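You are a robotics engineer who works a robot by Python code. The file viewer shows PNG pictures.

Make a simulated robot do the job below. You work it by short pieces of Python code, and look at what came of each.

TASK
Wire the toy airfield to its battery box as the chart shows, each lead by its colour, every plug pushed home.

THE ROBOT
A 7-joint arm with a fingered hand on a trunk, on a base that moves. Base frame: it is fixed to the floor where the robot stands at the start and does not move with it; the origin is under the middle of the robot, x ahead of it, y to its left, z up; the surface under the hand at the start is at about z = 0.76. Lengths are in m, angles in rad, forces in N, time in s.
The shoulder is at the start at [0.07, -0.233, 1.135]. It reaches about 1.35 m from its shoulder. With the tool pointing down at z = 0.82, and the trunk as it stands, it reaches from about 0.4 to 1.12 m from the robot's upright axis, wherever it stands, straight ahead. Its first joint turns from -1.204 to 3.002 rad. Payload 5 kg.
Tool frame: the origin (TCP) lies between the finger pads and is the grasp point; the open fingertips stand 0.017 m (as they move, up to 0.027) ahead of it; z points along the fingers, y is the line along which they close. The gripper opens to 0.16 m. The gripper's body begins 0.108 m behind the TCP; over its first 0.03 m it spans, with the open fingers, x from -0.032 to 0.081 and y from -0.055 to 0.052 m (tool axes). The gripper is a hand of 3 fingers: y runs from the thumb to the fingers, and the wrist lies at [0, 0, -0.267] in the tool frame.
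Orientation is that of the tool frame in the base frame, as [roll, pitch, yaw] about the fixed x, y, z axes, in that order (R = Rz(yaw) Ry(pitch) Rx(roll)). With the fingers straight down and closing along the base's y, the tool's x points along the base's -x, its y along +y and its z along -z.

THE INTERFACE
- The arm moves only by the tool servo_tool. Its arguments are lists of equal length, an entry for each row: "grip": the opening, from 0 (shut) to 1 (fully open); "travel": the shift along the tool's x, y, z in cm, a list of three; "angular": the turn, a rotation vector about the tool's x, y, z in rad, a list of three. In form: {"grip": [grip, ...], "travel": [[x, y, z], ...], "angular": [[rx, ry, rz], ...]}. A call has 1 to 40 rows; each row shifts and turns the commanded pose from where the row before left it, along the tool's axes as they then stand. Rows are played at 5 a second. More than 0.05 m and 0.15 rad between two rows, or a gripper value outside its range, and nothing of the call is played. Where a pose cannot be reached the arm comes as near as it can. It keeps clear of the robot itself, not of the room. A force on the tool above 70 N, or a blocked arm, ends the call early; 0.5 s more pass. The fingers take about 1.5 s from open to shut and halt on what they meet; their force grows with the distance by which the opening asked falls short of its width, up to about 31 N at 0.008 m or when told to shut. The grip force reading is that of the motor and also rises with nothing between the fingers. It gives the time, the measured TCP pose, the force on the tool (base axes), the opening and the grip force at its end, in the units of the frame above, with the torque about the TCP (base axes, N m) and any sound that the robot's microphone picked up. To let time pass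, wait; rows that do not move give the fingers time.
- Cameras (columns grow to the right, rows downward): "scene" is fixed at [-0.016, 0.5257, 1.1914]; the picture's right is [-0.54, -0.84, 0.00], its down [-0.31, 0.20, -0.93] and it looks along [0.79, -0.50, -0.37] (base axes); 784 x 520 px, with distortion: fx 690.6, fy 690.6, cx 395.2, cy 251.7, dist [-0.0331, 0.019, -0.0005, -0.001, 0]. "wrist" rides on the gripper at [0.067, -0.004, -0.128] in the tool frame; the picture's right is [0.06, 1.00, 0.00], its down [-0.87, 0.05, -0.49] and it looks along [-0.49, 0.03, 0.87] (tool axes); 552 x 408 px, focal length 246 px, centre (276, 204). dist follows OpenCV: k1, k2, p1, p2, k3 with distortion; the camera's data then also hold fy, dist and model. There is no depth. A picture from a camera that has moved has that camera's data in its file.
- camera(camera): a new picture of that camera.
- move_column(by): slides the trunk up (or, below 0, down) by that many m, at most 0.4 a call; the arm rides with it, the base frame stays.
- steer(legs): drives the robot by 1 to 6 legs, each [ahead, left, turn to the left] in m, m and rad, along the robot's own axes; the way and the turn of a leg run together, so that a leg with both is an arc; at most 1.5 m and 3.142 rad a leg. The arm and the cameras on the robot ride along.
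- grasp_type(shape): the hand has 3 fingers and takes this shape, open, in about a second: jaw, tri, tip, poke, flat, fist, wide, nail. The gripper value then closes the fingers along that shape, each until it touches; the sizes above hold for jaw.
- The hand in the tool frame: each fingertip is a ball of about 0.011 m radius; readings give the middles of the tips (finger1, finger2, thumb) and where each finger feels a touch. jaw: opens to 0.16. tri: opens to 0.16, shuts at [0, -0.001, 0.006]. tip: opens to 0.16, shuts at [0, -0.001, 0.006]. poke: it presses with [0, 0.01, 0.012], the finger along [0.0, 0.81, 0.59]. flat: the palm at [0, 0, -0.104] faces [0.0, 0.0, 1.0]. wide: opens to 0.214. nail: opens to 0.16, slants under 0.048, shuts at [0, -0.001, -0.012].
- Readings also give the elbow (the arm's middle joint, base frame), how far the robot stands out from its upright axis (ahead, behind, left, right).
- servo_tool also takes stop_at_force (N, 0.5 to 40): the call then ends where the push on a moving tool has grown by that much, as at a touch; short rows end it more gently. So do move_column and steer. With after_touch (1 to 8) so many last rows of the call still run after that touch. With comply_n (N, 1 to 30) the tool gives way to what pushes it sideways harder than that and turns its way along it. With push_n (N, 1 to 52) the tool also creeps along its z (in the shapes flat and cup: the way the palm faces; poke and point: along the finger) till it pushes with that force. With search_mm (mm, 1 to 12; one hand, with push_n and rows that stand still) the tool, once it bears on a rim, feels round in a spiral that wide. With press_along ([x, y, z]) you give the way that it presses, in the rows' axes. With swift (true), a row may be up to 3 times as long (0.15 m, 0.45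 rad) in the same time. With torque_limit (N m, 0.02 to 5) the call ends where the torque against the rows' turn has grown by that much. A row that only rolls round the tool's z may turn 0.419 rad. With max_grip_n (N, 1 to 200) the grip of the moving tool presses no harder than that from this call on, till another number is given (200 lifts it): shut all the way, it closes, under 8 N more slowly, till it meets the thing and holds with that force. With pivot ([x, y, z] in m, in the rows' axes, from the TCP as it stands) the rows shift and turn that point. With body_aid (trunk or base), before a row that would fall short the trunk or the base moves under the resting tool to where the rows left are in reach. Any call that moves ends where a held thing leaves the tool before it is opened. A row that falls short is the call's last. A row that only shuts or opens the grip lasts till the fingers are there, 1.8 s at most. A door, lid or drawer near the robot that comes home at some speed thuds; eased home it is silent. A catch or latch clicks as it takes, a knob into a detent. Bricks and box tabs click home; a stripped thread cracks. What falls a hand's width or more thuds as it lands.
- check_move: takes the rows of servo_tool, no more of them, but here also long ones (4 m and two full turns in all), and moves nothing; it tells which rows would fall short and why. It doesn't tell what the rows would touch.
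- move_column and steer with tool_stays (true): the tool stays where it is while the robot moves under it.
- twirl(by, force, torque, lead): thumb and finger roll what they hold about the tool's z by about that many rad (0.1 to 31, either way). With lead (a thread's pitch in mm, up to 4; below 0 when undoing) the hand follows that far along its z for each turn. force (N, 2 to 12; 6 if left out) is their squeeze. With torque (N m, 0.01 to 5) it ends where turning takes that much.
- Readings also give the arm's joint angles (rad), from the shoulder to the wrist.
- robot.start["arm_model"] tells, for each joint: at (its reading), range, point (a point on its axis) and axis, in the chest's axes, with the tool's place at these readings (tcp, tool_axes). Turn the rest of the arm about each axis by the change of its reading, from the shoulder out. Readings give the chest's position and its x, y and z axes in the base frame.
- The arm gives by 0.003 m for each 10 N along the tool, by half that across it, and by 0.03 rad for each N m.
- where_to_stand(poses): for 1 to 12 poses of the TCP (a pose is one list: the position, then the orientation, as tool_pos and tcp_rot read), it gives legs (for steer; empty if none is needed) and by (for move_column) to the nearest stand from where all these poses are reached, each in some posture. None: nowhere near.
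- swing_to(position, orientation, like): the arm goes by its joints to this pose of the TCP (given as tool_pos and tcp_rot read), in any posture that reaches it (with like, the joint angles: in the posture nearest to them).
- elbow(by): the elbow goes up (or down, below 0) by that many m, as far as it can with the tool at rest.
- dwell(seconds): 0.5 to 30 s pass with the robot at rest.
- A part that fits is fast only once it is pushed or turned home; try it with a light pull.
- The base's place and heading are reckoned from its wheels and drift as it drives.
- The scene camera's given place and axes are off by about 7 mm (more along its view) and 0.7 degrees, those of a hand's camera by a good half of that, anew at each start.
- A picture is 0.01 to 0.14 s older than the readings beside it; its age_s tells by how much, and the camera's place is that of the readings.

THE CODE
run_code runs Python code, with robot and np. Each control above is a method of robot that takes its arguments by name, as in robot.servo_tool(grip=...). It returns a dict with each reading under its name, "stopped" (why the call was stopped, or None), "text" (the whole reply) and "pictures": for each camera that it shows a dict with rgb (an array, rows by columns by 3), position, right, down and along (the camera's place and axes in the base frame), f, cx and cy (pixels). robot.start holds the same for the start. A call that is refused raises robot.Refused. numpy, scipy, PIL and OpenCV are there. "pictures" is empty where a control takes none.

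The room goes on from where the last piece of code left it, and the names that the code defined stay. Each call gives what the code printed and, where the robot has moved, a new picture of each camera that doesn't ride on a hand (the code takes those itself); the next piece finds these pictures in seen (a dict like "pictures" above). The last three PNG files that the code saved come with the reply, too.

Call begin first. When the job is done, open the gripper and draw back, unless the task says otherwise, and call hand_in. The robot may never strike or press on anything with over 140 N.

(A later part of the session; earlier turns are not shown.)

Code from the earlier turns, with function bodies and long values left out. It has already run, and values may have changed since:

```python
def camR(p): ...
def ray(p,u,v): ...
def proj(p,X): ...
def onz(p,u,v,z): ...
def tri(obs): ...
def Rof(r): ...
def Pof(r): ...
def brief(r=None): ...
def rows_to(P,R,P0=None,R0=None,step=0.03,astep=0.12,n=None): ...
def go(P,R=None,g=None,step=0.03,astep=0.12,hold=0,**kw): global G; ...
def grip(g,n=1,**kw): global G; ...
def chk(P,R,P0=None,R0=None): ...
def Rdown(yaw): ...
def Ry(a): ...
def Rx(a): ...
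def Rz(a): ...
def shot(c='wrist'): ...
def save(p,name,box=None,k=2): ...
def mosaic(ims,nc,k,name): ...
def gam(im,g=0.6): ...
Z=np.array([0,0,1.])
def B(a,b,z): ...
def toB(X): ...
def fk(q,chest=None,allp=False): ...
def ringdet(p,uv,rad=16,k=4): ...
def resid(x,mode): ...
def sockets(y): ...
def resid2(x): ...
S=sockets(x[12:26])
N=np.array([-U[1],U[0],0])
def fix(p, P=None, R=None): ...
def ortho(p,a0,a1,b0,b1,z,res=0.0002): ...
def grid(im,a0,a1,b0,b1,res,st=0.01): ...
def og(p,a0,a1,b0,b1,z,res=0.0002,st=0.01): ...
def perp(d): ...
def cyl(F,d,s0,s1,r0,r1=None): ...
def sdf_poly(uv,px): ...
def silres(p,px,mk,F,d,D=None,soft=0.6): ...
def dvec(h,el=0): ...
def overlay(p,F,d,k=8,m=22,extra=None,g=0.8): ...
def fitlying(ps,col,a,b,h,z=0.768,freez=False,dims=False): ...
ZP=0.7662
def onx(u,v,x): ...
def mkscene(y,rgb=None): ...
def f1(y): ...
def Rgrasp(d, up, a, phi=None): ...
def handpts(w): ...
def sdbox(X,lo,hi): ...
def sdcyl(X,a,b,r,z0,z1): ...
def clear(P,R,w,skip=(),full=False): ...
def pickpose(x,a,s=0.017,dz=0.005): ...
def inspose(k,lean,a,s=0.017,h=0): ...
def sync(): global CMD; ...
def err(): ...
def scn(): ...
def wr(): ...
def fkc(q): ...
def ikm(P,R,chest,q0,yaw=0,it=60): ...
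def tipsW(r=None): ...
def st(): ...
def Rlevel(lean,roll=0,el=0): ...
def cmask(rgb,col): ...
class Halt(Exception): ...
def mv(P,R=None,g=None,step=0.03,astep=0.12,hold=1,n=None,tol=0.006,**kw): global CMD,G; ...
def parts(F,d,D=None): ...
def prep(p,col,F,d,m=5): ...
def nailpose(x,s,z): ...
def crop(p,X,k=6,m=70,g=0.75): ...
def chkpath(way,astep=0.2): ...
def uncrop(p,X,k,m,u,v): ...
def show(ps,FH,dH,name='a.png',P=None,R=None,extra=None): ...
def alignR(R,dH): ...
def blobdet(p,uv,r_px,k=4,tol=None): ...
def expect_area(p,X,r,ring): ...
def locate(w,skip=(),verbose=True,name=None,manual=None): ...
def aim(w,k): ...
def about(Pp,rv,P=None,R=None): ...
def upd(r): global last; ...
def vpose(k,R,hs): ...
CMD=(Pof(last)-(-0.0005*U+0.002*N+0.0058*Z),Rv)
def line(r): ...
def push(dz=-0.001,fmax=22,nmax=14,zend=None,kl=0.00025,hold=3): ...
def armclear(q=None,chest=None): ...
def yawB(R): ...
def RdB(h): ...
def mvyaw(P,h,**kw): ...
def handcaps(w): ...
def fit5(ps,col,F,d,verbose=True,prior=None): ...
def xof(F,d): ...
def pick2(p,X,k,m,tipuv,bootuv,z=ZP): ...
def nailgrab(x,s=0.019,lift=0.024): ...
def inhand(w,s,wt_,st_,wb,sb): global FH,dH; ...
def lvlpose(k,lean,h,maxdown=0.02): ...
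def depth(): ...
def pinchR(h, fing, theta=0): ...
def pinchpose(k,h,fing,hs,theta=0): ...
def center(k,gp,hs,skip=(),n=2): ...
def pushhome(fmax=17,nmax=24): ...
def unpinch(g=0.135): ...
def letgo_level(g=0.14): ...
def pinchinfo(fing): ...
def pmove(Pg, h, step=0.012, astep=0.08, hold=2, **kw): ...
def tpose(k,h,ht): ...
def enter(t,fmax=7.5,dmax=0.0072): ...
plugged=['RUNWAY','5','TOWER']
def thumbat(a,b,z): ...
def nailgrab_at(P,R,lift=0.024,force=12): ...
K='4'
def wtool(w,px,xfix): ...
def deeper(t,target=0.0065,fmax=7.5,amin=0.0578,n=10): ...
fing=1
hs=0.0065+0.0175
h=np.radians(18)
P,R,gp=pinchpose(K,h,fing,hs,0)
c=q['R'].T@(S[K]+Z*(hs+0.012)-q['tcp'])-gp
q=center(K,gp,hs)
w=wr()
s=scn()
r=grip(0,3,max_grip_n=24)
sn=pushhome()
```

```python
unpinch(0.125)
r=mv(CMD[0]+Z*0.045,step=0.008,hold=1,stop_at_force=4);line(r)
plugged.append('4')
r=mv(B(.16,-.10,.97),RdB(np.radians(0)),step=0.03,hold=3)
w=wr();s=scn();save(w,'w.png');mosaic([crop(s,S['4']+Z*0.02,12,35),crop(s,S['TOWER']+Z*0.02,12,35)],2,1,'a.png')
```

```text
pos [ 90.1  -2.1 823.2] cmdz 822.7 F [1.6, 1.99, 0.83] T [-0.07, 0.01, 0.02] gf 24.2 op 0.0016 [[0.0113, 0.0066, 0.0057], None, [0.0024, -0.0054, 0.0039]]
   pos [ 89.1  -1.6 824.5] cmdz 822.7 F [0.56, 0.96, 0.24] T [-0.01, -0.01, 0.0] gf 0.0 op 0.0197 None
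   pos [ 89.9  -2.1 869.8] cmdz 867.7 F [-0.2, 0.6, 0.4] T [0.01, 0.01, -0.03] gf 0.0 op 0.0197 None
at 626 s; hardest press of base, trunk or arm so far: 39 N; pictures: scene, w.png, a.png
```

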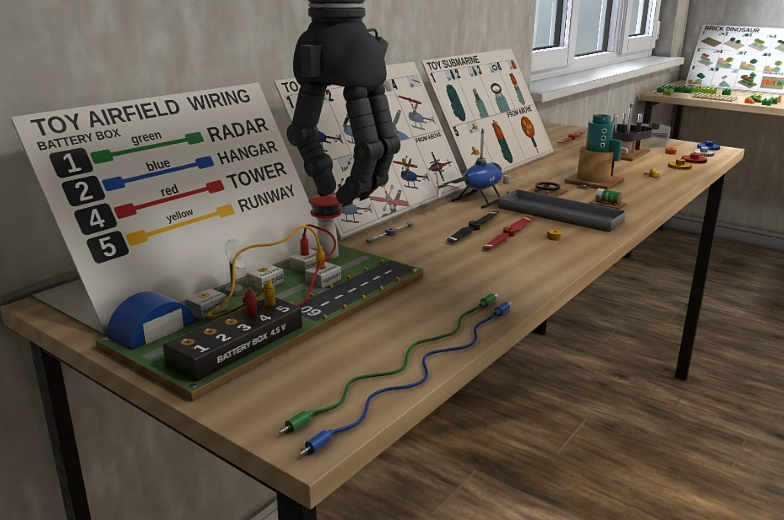

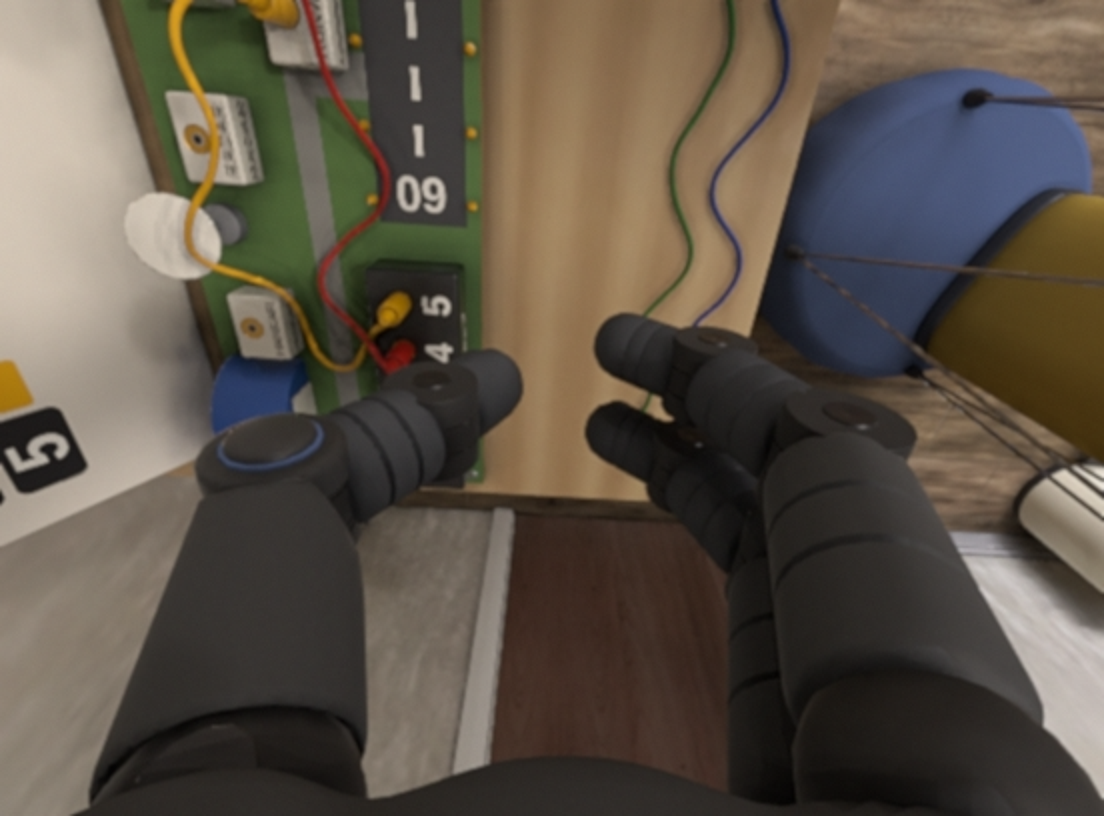

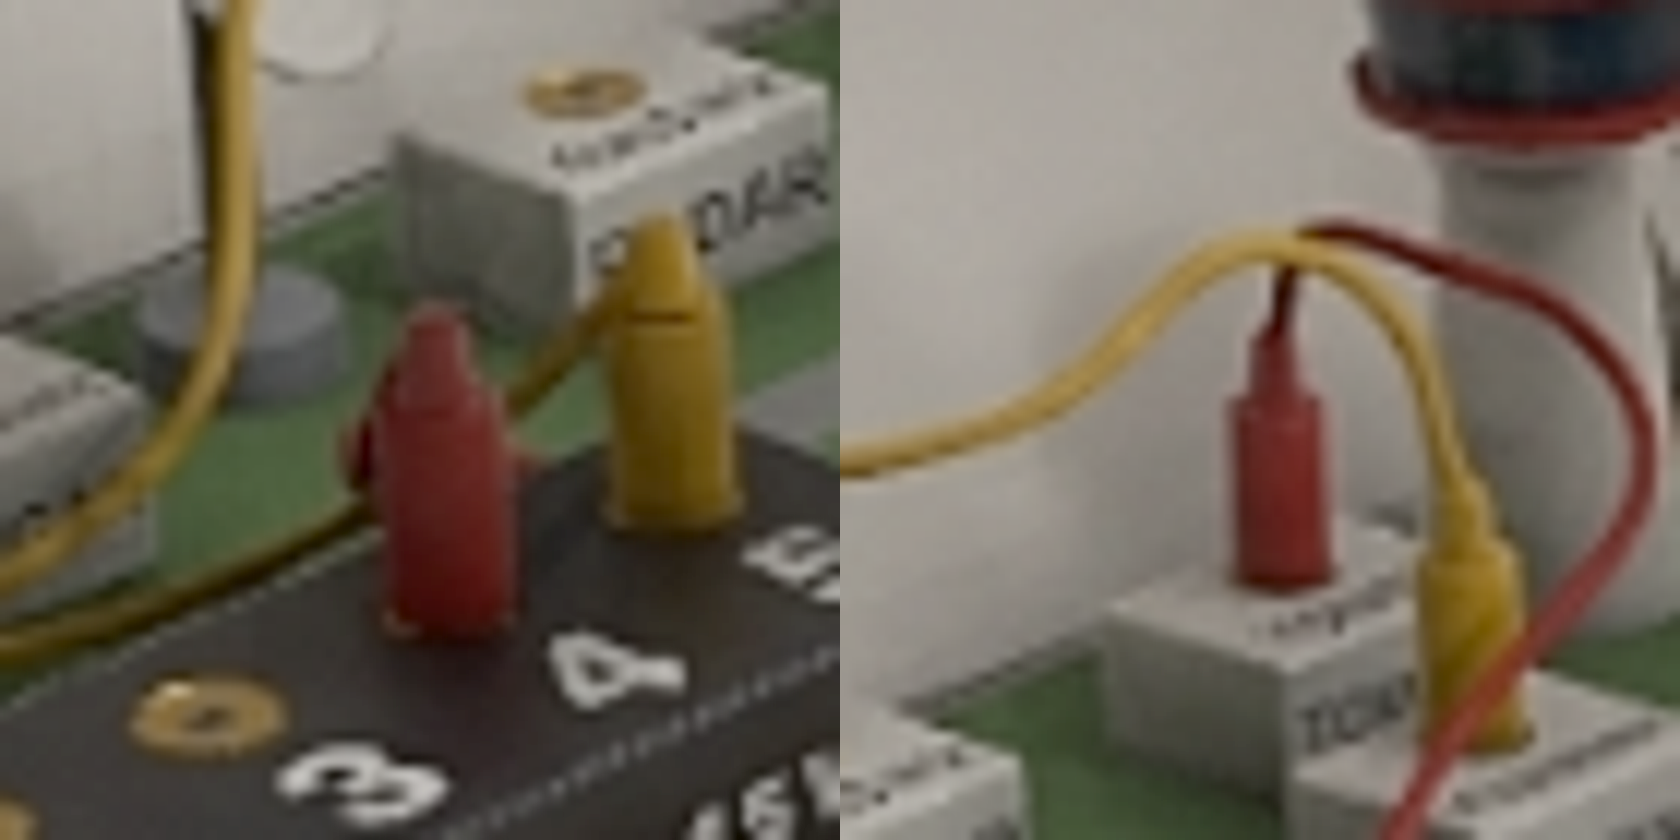

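```python
MODE='nail';pl0=list(plugged)
for lean in (-85,-90,-95,-100):
    P,R=lvlpose('1',lean,-0.007);print('1',lean,clear(P,R,0.005),clear(P,R,0.018))
plugged.append('1')
for lean in (-60,-66,-70,-75,-80):
    P,R=lvlpose('2',lean,-0.007);print('2',lean,clear(P,R,0.005),clear(P,R,0.018))
plugged[:]=pl0
pre=[(B(.2,-.12,1.0),RdB(-np.pi/2)),(B(.2,-.12,1.0),RdB(-np.pi+0.25)),(B(.2,-.11,.945),Rlevel(np.radians(-48)))]
for k,lean in (('2',-66),('2',-72),('1',-90),('1',-95)):
    print(k,lean,chkpath(pre+[lvlpose(k,lean,0.06),lvlpose(k,lean,-0.007)]))
MODE='tip'
```

```text
1 -85 {'bat': (2.3, 5), 'table': (18.4, 11), 'board': (31.0, 5), 'plug4': (31.4, 4)} {'bat': (2.5, 5), 'table': (18.4, 11), 'plug4': (26.8, 4), 'board': (31.3, 5)}
1 -90 {'bat': (2.3, 4), 'table': (18.5, 11), 'board': (31.4, 5), 'plug4': (36.3, 4)} {'bat': (2.8, 4), 'table': (18.5, 11), 'plug4': (31.5, 4), 'board': (31.7, 5)}
1 -95 {'bat': (2.3, 4), 'table': (18.4, 11), 'board': (31.7, 5), 'plug4': (40.6, 4)} {'bat': (2.8, 4), 'table': (18.4, 11), 'board': (32.1, 5), 'plug4': (35.4, 4)}
1 -100 {'bat': (2.3, 4), 'table': (18.4, 11), 'board': (32.3, 4), 'plug4': (44.2, 4)} {'bat': (2.8, 4), 'table': (18.4, 11), 'board': (32.8, 4), 'plug4': (38.8, 4)}
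2 -60 {'plug4': (-14.6, 4), 'bat': (0.0, 5), 'plug5': (0.6, 5), 'plug1': (7.1, 6)} {'plug4': (-16.2, 4), 'plug5': (-3.9, 5), 'bat': (0.0, 5), 'plug1': (4.5, 6)}
2 -66 {'plug4': (-9.4, 4), 'bat': (0.6, 5), 'plug1': (5.0, 6), 'plug5': (6.7, 5)} {'plug4': (-13.9, 4), 'bat': (0.6, 5), 'plug1': (2.4, 6), 'plug5': (2.5, 5)}
2 -70 {'plug4': (-5.5, 4), 'bat': (0.6, 5), 'plug1': (3.4, 6), 'plug5': (11.6, 5)} {'plug4': (-10.5, 4), 'plug1': (0.8, 6), 'bat': (0.9, 5), 'plug5': (7.7, 5)}
2 -75 {'plug4': (-1.4, 4), 'bat': (1.0, 5), 'plug1': (1.3, 6), 'plug5': (18.0, 5)} {'plug4': (-6.4, 4), 'plug1': (-1.3, 6), 'bat': (1.3, 5), 'plug5': (14.6, 5)}
2 -80 {'plug1': (-1.0, 6), 'bat': (1.4, 5), 'plug4': (2.6, 4), 'table': (18.4, 11)} {'plug1': (-3.6, 6), 'plug4': (-2.6, 4), 'bat': (1.7, 5), 'table': (18.4, 11)}
2 -66 (31, 'every row is in reach')
2 -72 (31, 'every row is in reach')
1 -90 (31, 'every row is in reach')
1 -95 (32, 'every row is in reach')
at 626 s; hardest press of base, trunk or arm so far: 39 N; pictures: scene
```

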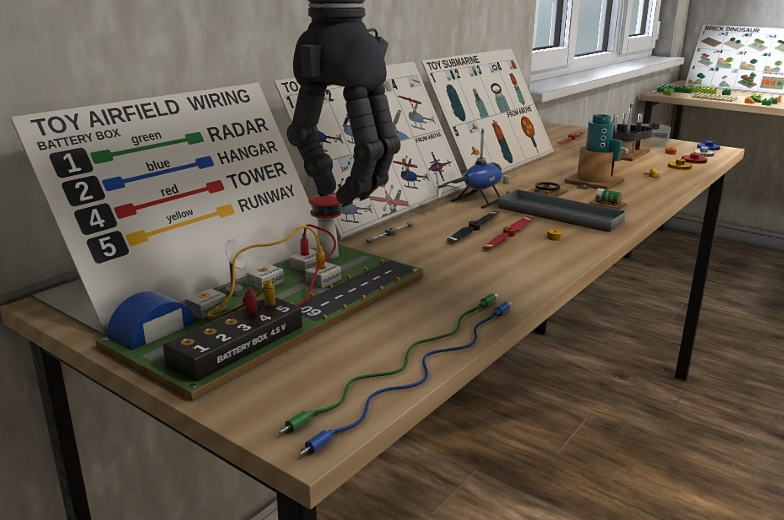

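```python
r=mv(B(.003,-.170,.86),RdB(0),step=0.03,hold=0)
r=mv(B(.003,-.170,.803),step=0.015,hold=3);line(r)
w=wr();save(w,'w.png')
xg=fitlying([w],'green',-.009,-.170,np.pi,z=ZP);print(xg[:2],np.degrees(xg[2]))
xb=fitlying([w],'blue',-.021,-.210,np.pi,z=ZP);print(xb[:2],np.degrees(xb[2]))
st()
```

```text
pos [   4.5 -167.5  804.8] cmdz 803.0 F [0.05, 0.13, -0.26] T [-0.04, -0.02, 0.0] gf 0.1 op 0.0197 None
[-0.0088 -0.1704] 178.74052876233972
[-0.0235 -0.2112] 195.7282709541886
t 629.6 pos [0.5503, 0.2897, 0.8048] rot [3.14, -0.004, -1.206] F [0.1, 0.1, -0.1] T [-0.04, -0.02, 0.0] open 0.0197 gf 0.1 stop None
   tips [[0.0146, 0.0209, 0.0077], [-0.0149, 0.0213, 0.0062], [-0.0005, -0.0219, 0.0048]] q [1.632, -0.216, -2.042, 1.658, -1.089, 0.014, -0.072] {'mean force': [0.05, 0.13, -0.26], "joints allow a turn about the tool's z of": [3.142, -3.142], 'hardest press of base, trunk or arm so far': '39 N'}
   tipsB [[0.0192, -0.1883, 0.7972], [-0.0103, -0.1888, 0.7986], [0.0039, -0.1456, 0.8]]
at 630 s; hardest press of base, trunk or arm so far: 39 N; pictures: scene, w.png
```

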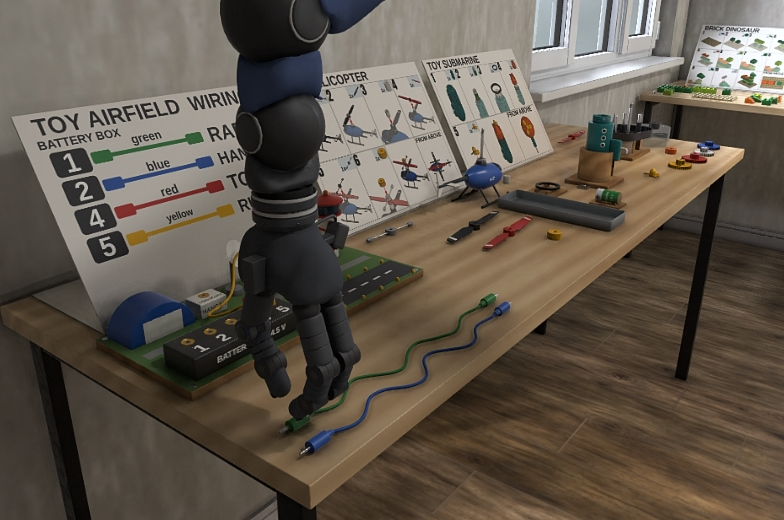

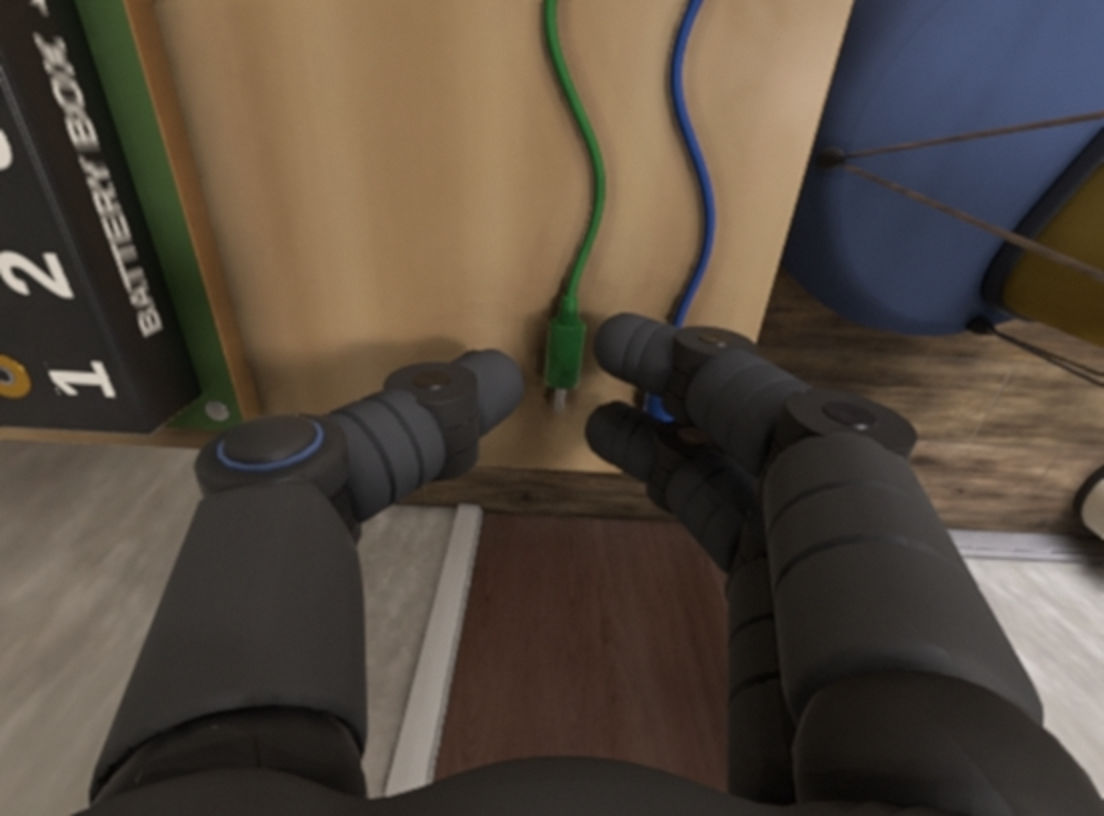

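```python
r=mv(B(.003,-.171,.778),step=0.004,hold=2,stop_at_force=3);line(r)
if not r['stopped']:
    r=mv(B(.004,-.139,.778),step=0.003,hold=1,stop_at_force=4);line(r)
    r=mv(CMD[0]-N*0.003,n=1,hold=1);line(r)
    r=mv(CMD[0]+Z*0.03,step=0.006,hold=2);line(r)
w=wr();save(w,'w.png')
```

```text
pos [   5.3 -168.9  779.6] cmdz 778.0 F [0.11, -0.28, 0.3] T [-0.02, 0.01, 0.0] gf 0.0 op 0.0197 None
   pos [   6.2 -136.9  779.1] cmdz 778.0 F [-0.4, -0.1, 1.3] T [0.0, 0.03, -0.02] gf 0.0 op 0.0197 None
   pos [   4.5 -139.1  779.1] cmdz 778.0 F [-0.3, 0.0, -0.6] T [0.01, -0.01, 0.04] gf 0.0 op 0.0197 None
   pos [   5.1 -138.4  809.4] cmdz 808.0 F [-0.24, 0.05, 0.12] T [-0.01, 0.02, -0.01] gf 0.0 op 0.0197 None
at 637 s; hardest press of base, trunk or arm so far: 39 N; pictures: scene, w.png
```

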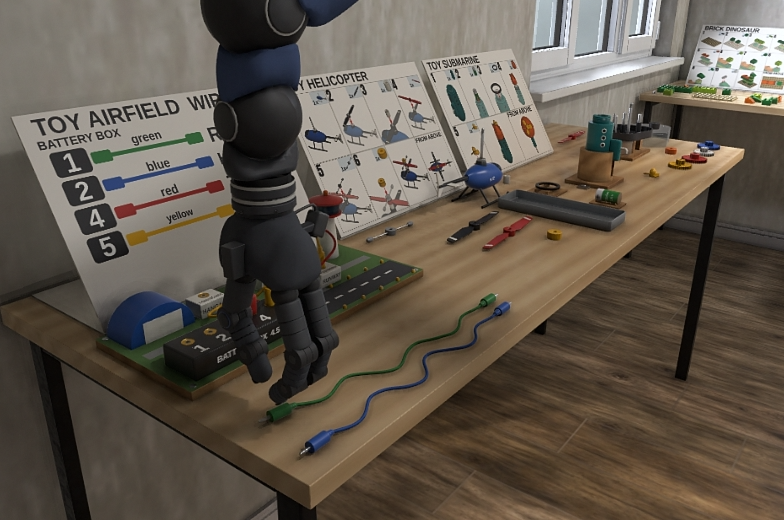

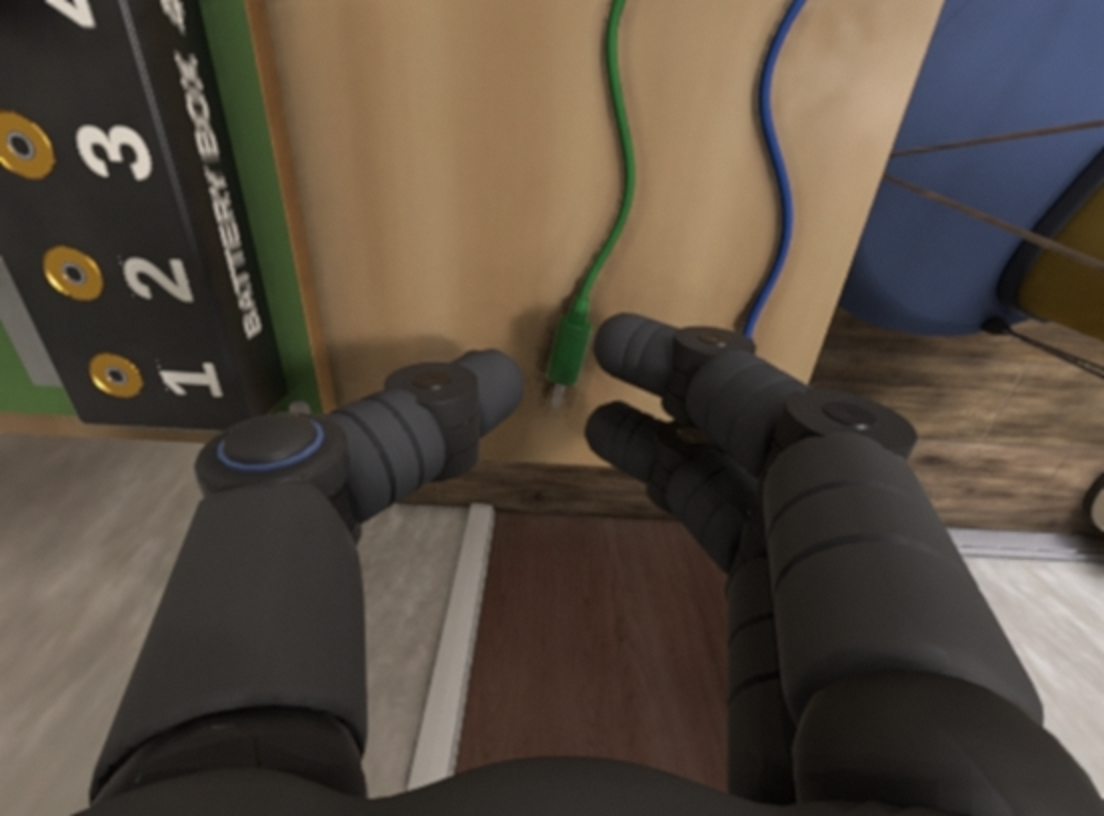

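```python
x=fitlying([w],'green',-.010,-.141,np.radians(168),z=ZP);print(x[:2],np.degrees(x[2]))
mv(CMD[0]*[1,1,0]+Z*0.88,step=0.03,hold=0)
upd(robot.grasp_type(shape='nail'));grip(0.145,2);MODE='nail'
P,R=nailpose(x,0.019,0.79)
r=mv(P,R,step=0.02,hold=3,stop_at_force=5);line(r)
w=wr();x=fitlying([w],'green',x[0],x[1],x[2],z=ZP);print(x[:2],np.degrees(x[2]))
save(w,'w.png')
```

```text
[-0.0094 -0.1411] 170.8444531819698
   pos [  11.  -141.7  791.6] cmdz 790.0 F [-0.28, -0.1, -0.33] T [-0.02, 0.05, -0.02] gf 0.0 op 0.0226 None
[-0.0098 -0.1413] 171.2070850550714
at 646 s; hardest press of base, trunk or arm so far: 39 N; pictures: scene, w.png
```

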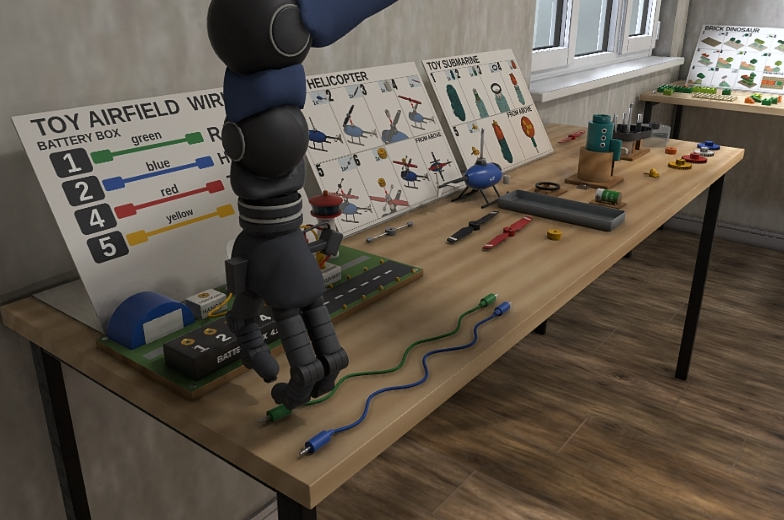

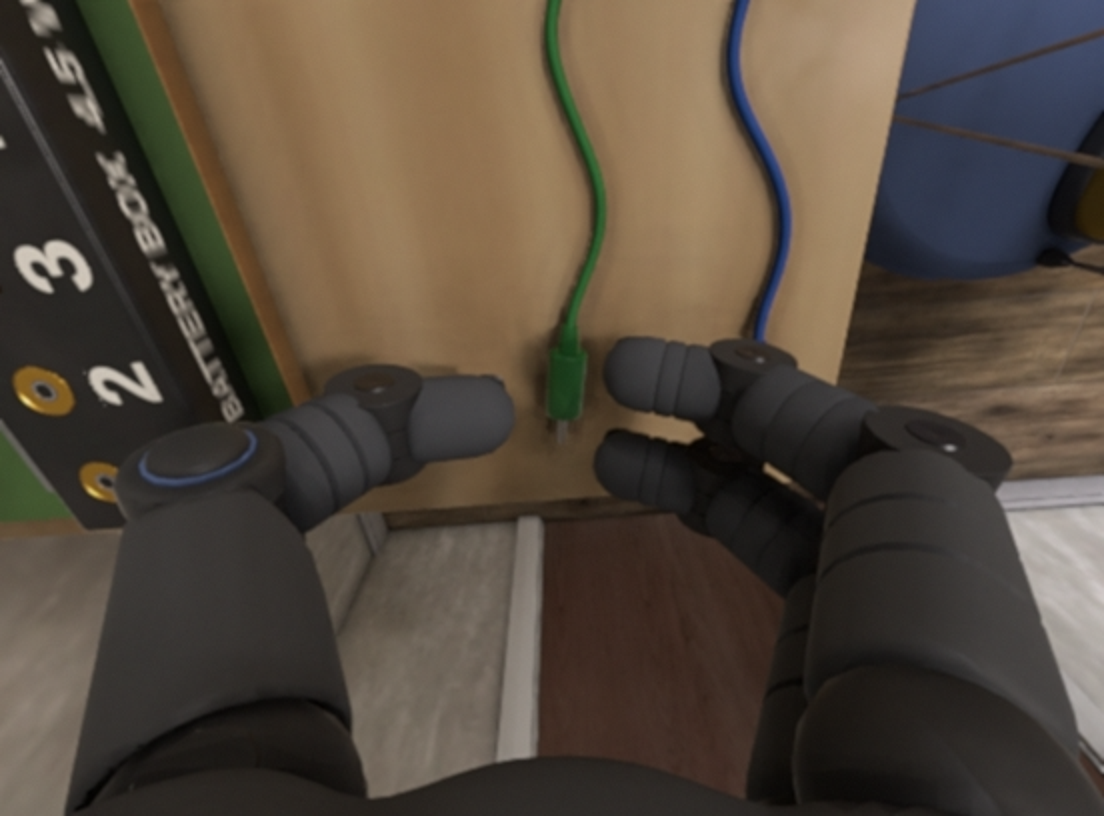

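```python
nailgrab(x)
r=grip(0,1,max_grip_n=10)
w=wr();s=scn();mosaic([crop(w,w['tcp']),crop(s,w['tcp'],12,35)],2,1,'a.png')
```

```text
meas-cmd mm (a,b,z) [1.5 2.4 1.3] rot [-0.0026  0.001  -0.0038]
STOPPED stopped in row 9: the force on the tool changed by as much as was asked; the commanded pos
   pos [   8.9 -141.9  758.1] cmdz 758.1 F [-0.2, -1.4, 0.2] T [0.0, 0.0, -0.03] gf 0.1 op 0.0231 [None, None, [0.0001, -0.0234, -0.0008]]
   pos [   9.1 -142.4  757.9] cmdz 757.9 F [-0.68, 0.1, 3.13] T [-0.01, -0.01, 0.01] gf 5.3 op 0.0057 [[0.0148, 0.0046, -0.0082], [-0.0152, 0.0058, -0.008], [-0.0008, -0.0068, -0.0097]]
   pos [   9.6 -142.4  782.8] cmdz 781.9 F [0.26, -0.13, 0.13] T [0.01, -0.03, 0.03] gf 5.4 op 0.0056 [[0.0145, 0.0034, -0.0094], [-0.0145, 0.0038, -0.0096], [-0.0011, -0.0073, -0.0104]]
t 653.5 pos [0.5755, 0.2938, 0.7828] rot [3.139, -0.001, -1.359] F [0.0, 0.2, 0.3] T [0.0, 0.0, 0.01] open 0.0049 gf 11.9 stop None
   tips [[0.0159, 0.0112, -0.0122], [-0.015, 0.0118, -0.0119], [-0.0001, -0.0155, -0.0144]] q [1.592, -0.213, -2.044, 1.58, -1.098, 0.016, 0.007] {'mean force': [-0.02, -0.11, 0.16], 'touch': [[0.015, 0.0029, -0.0091], [-0.015, 0.0037, -0.01], [-0.0012, -0.0067, -0.0101]], "joints allow a turn about the tool's z of": [3.142, -3.142], 'hardest press of base, trunk or arm so far': '39 N'}
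   tipsB [[0.0236, -0.1559, 0.795], [-0.007, -0.1518, 0.7947], [0.0118, -0.1271, 0.7972]]
at 654 s; hardest press of base, trunk or arm so far: 39 N; pictures: scene, a.png
```

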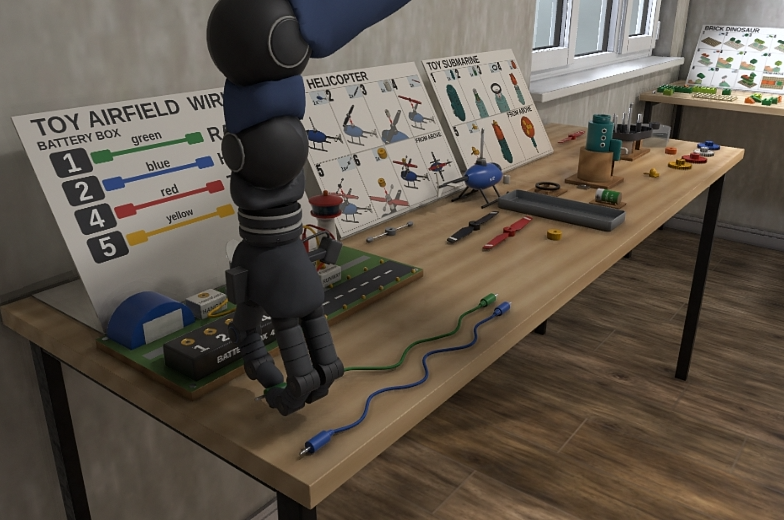

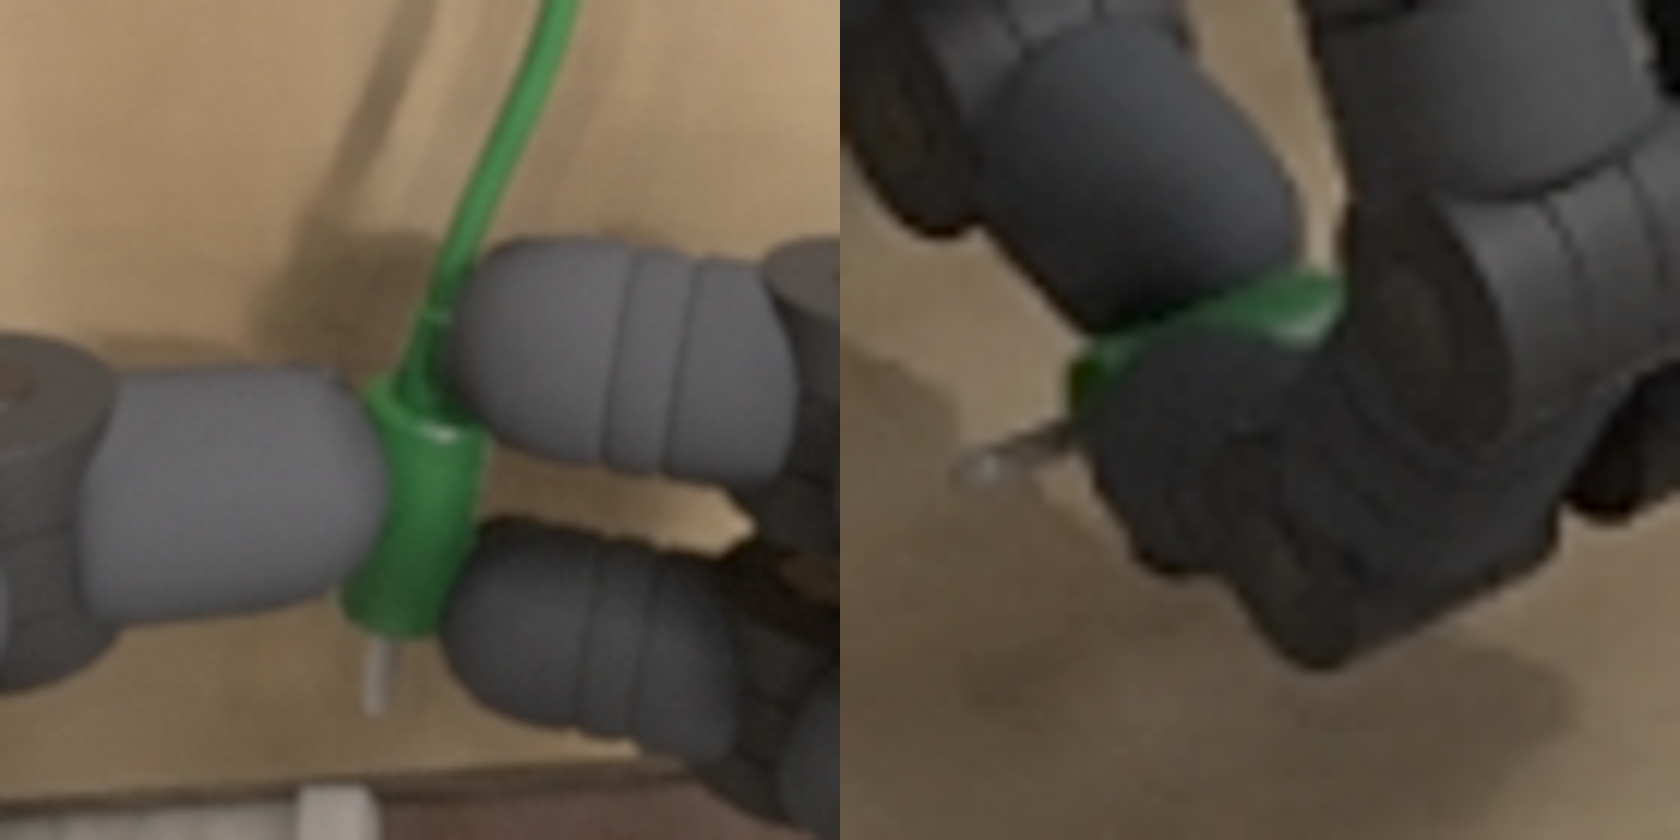

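```python
r=mv(B(.025,-.12,.86),step=0.015,hold=0);line(r)
r=mv(B(.08,-.10,.95),step=0.02,hold=0);line(r)
r=mv(B(.14,-.10,1.0),step=0.02,hold=3);line(r)
w=wr();s=scn();save(w,'w.png');save(s,'s.png')
```

```text
pos [  25.1 -119.8  861.6] cmdz 860.0 F [-0.2, 0.2, 0.2] T [-0.01, -0.01, 0.01] gf 10.0 op 0.0046 [[0.0147, 0.0028, -0.0079], [-0.0151, 0.0044, -0.0096], [-0.0006, -0.0061, -0.0098]]
   pos [  80.6 -101.4  949.4] cmdz 950.0 F [-0.1, 0.0, -0.9] T [0.04, 0.01, 0.03] gf 9.7 op 0.0045 [[0.0138, 0.003, -0.0069], [-0.0153, 0.0045, -0.0097], [-0.0012, -0.0074, -0.0107]]
   pos [ 140.5 -100.2  998.4] cmdz 1000.0 F [0.6, 0.08, 0.72] T [0.0, 0.0, -0.03] gf 10.0 op 0.0045 [[0.0131, 0.0019, -0.0075], [-0.0151, 0.0041, -0.0097], [-0.0007, -0.0074, -0.0102]]
at 663 s; hardest press of base, trunk or arm so far: 39 N; pictures: scene, w.png, s.png
```

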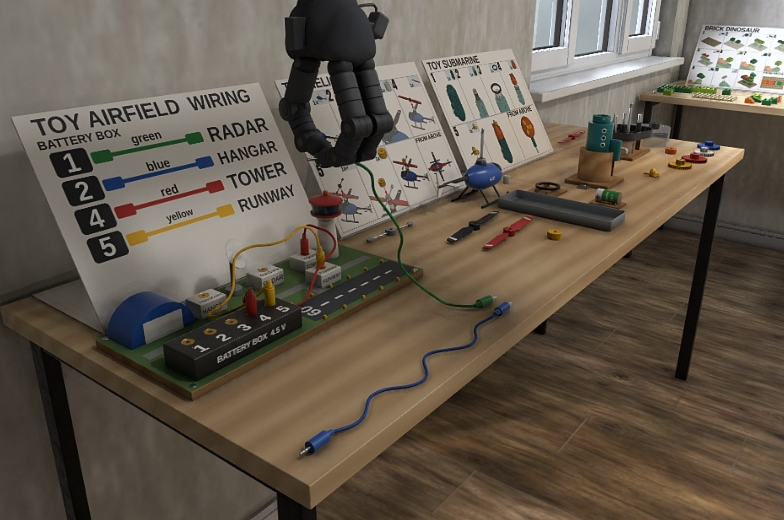

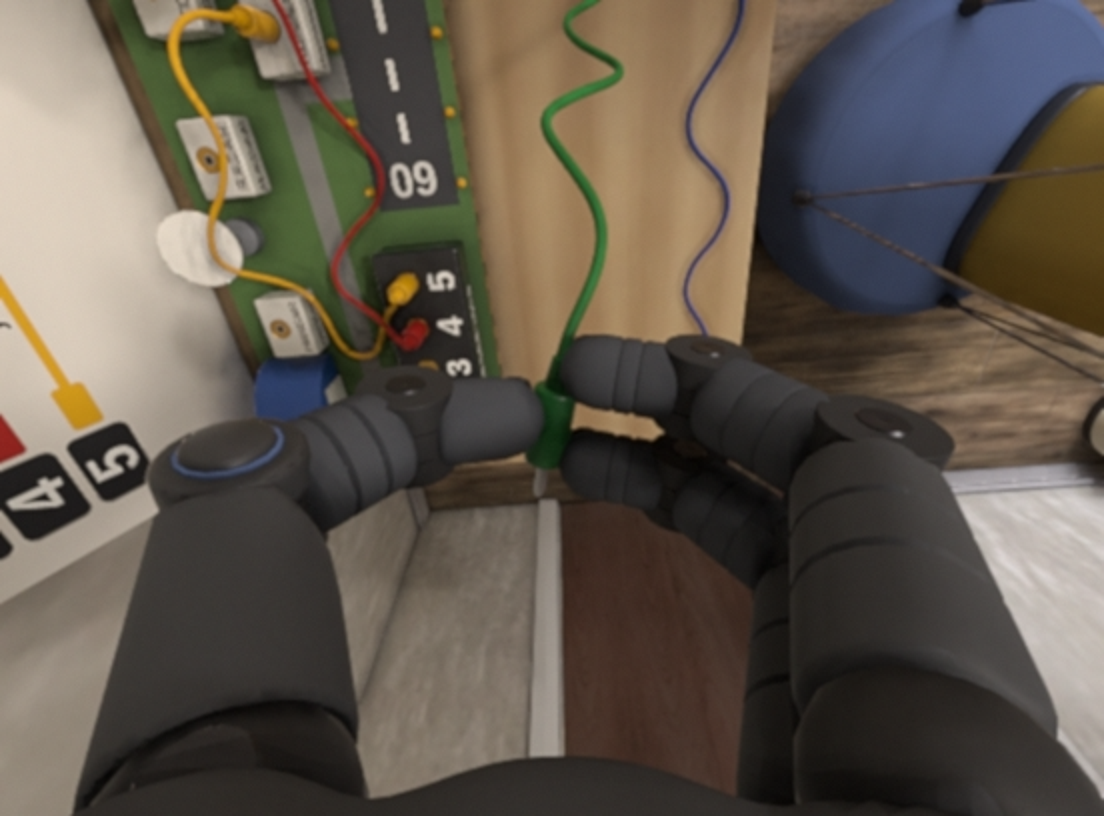

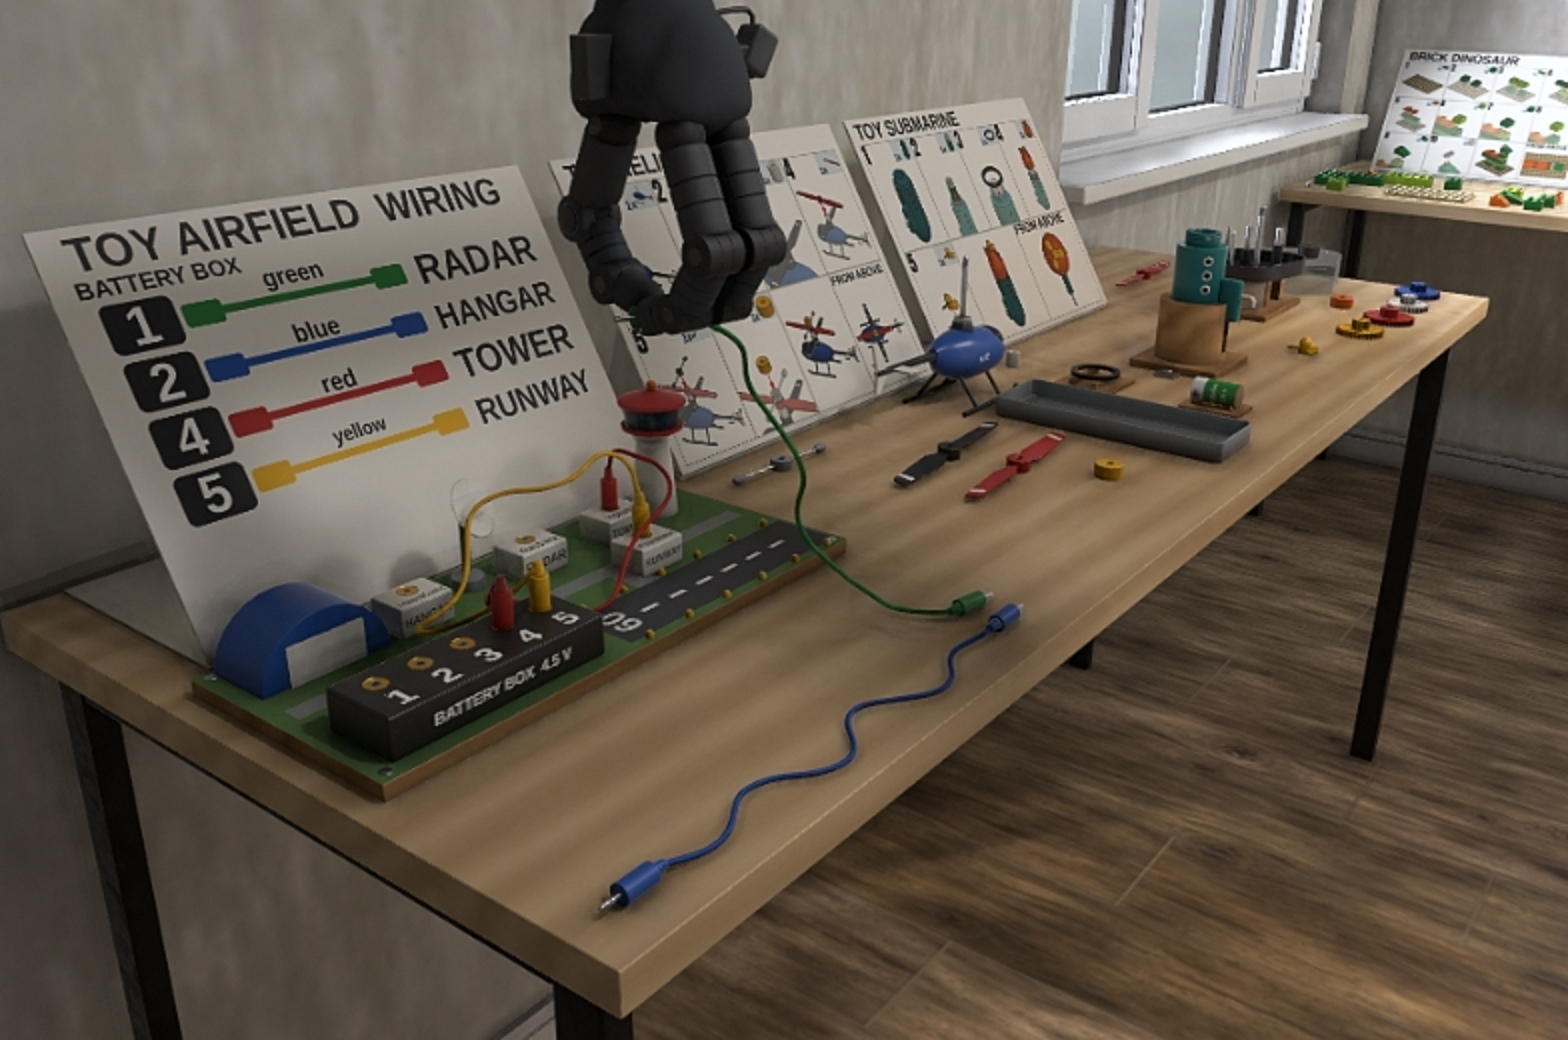

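```python
r=mv(B(.2,-.10,1.04),step=0.02,hold=0)
r=mvyaw(B(.21,-.10,1.04),-np.pi+0.25);line(r)
s1=scn()
r=mv(B(.17,-.10,.99),Rlevel(np.radians(-48)),astep=0.1,hold=3);line(r)
w5=wr();s5=scn();mosaic([crop(w5,w5['tcp']),crop(s5,w5['tcp'],12,35)],2,1,'a.png');save(w5,'w.png');save(s1,'s.png')
```

```text
pos [ 210.  -101.1 1040.9] cmdz 1040.0 F [0.3, -0.5, -0.2] T [-0.01, -0.01, 0.03] gf 10.1 op 0.0038 [[0.0143, 0.0028, -0.0049], [-0.0155, 0.0042, -0.0098], [-0.0009, -0.0074, -0.0104]]
   pos [ 170.6 -102.2  990.6] cmdz 990.0 F [0.19, -0.16, 0.52] T [-0.02, -0.01, -0.01] gf 10.1 op 0.0038 [[0.0133, 0.0028, -0.0038], [-0.0149, 0.0038, -0.0104], [-0.0013, -0.0072, -0.009]]
at 677 s; hardest press of base, trunk or arm so far: 39 N; pictures: scene, a.png, w.png, s.png
```

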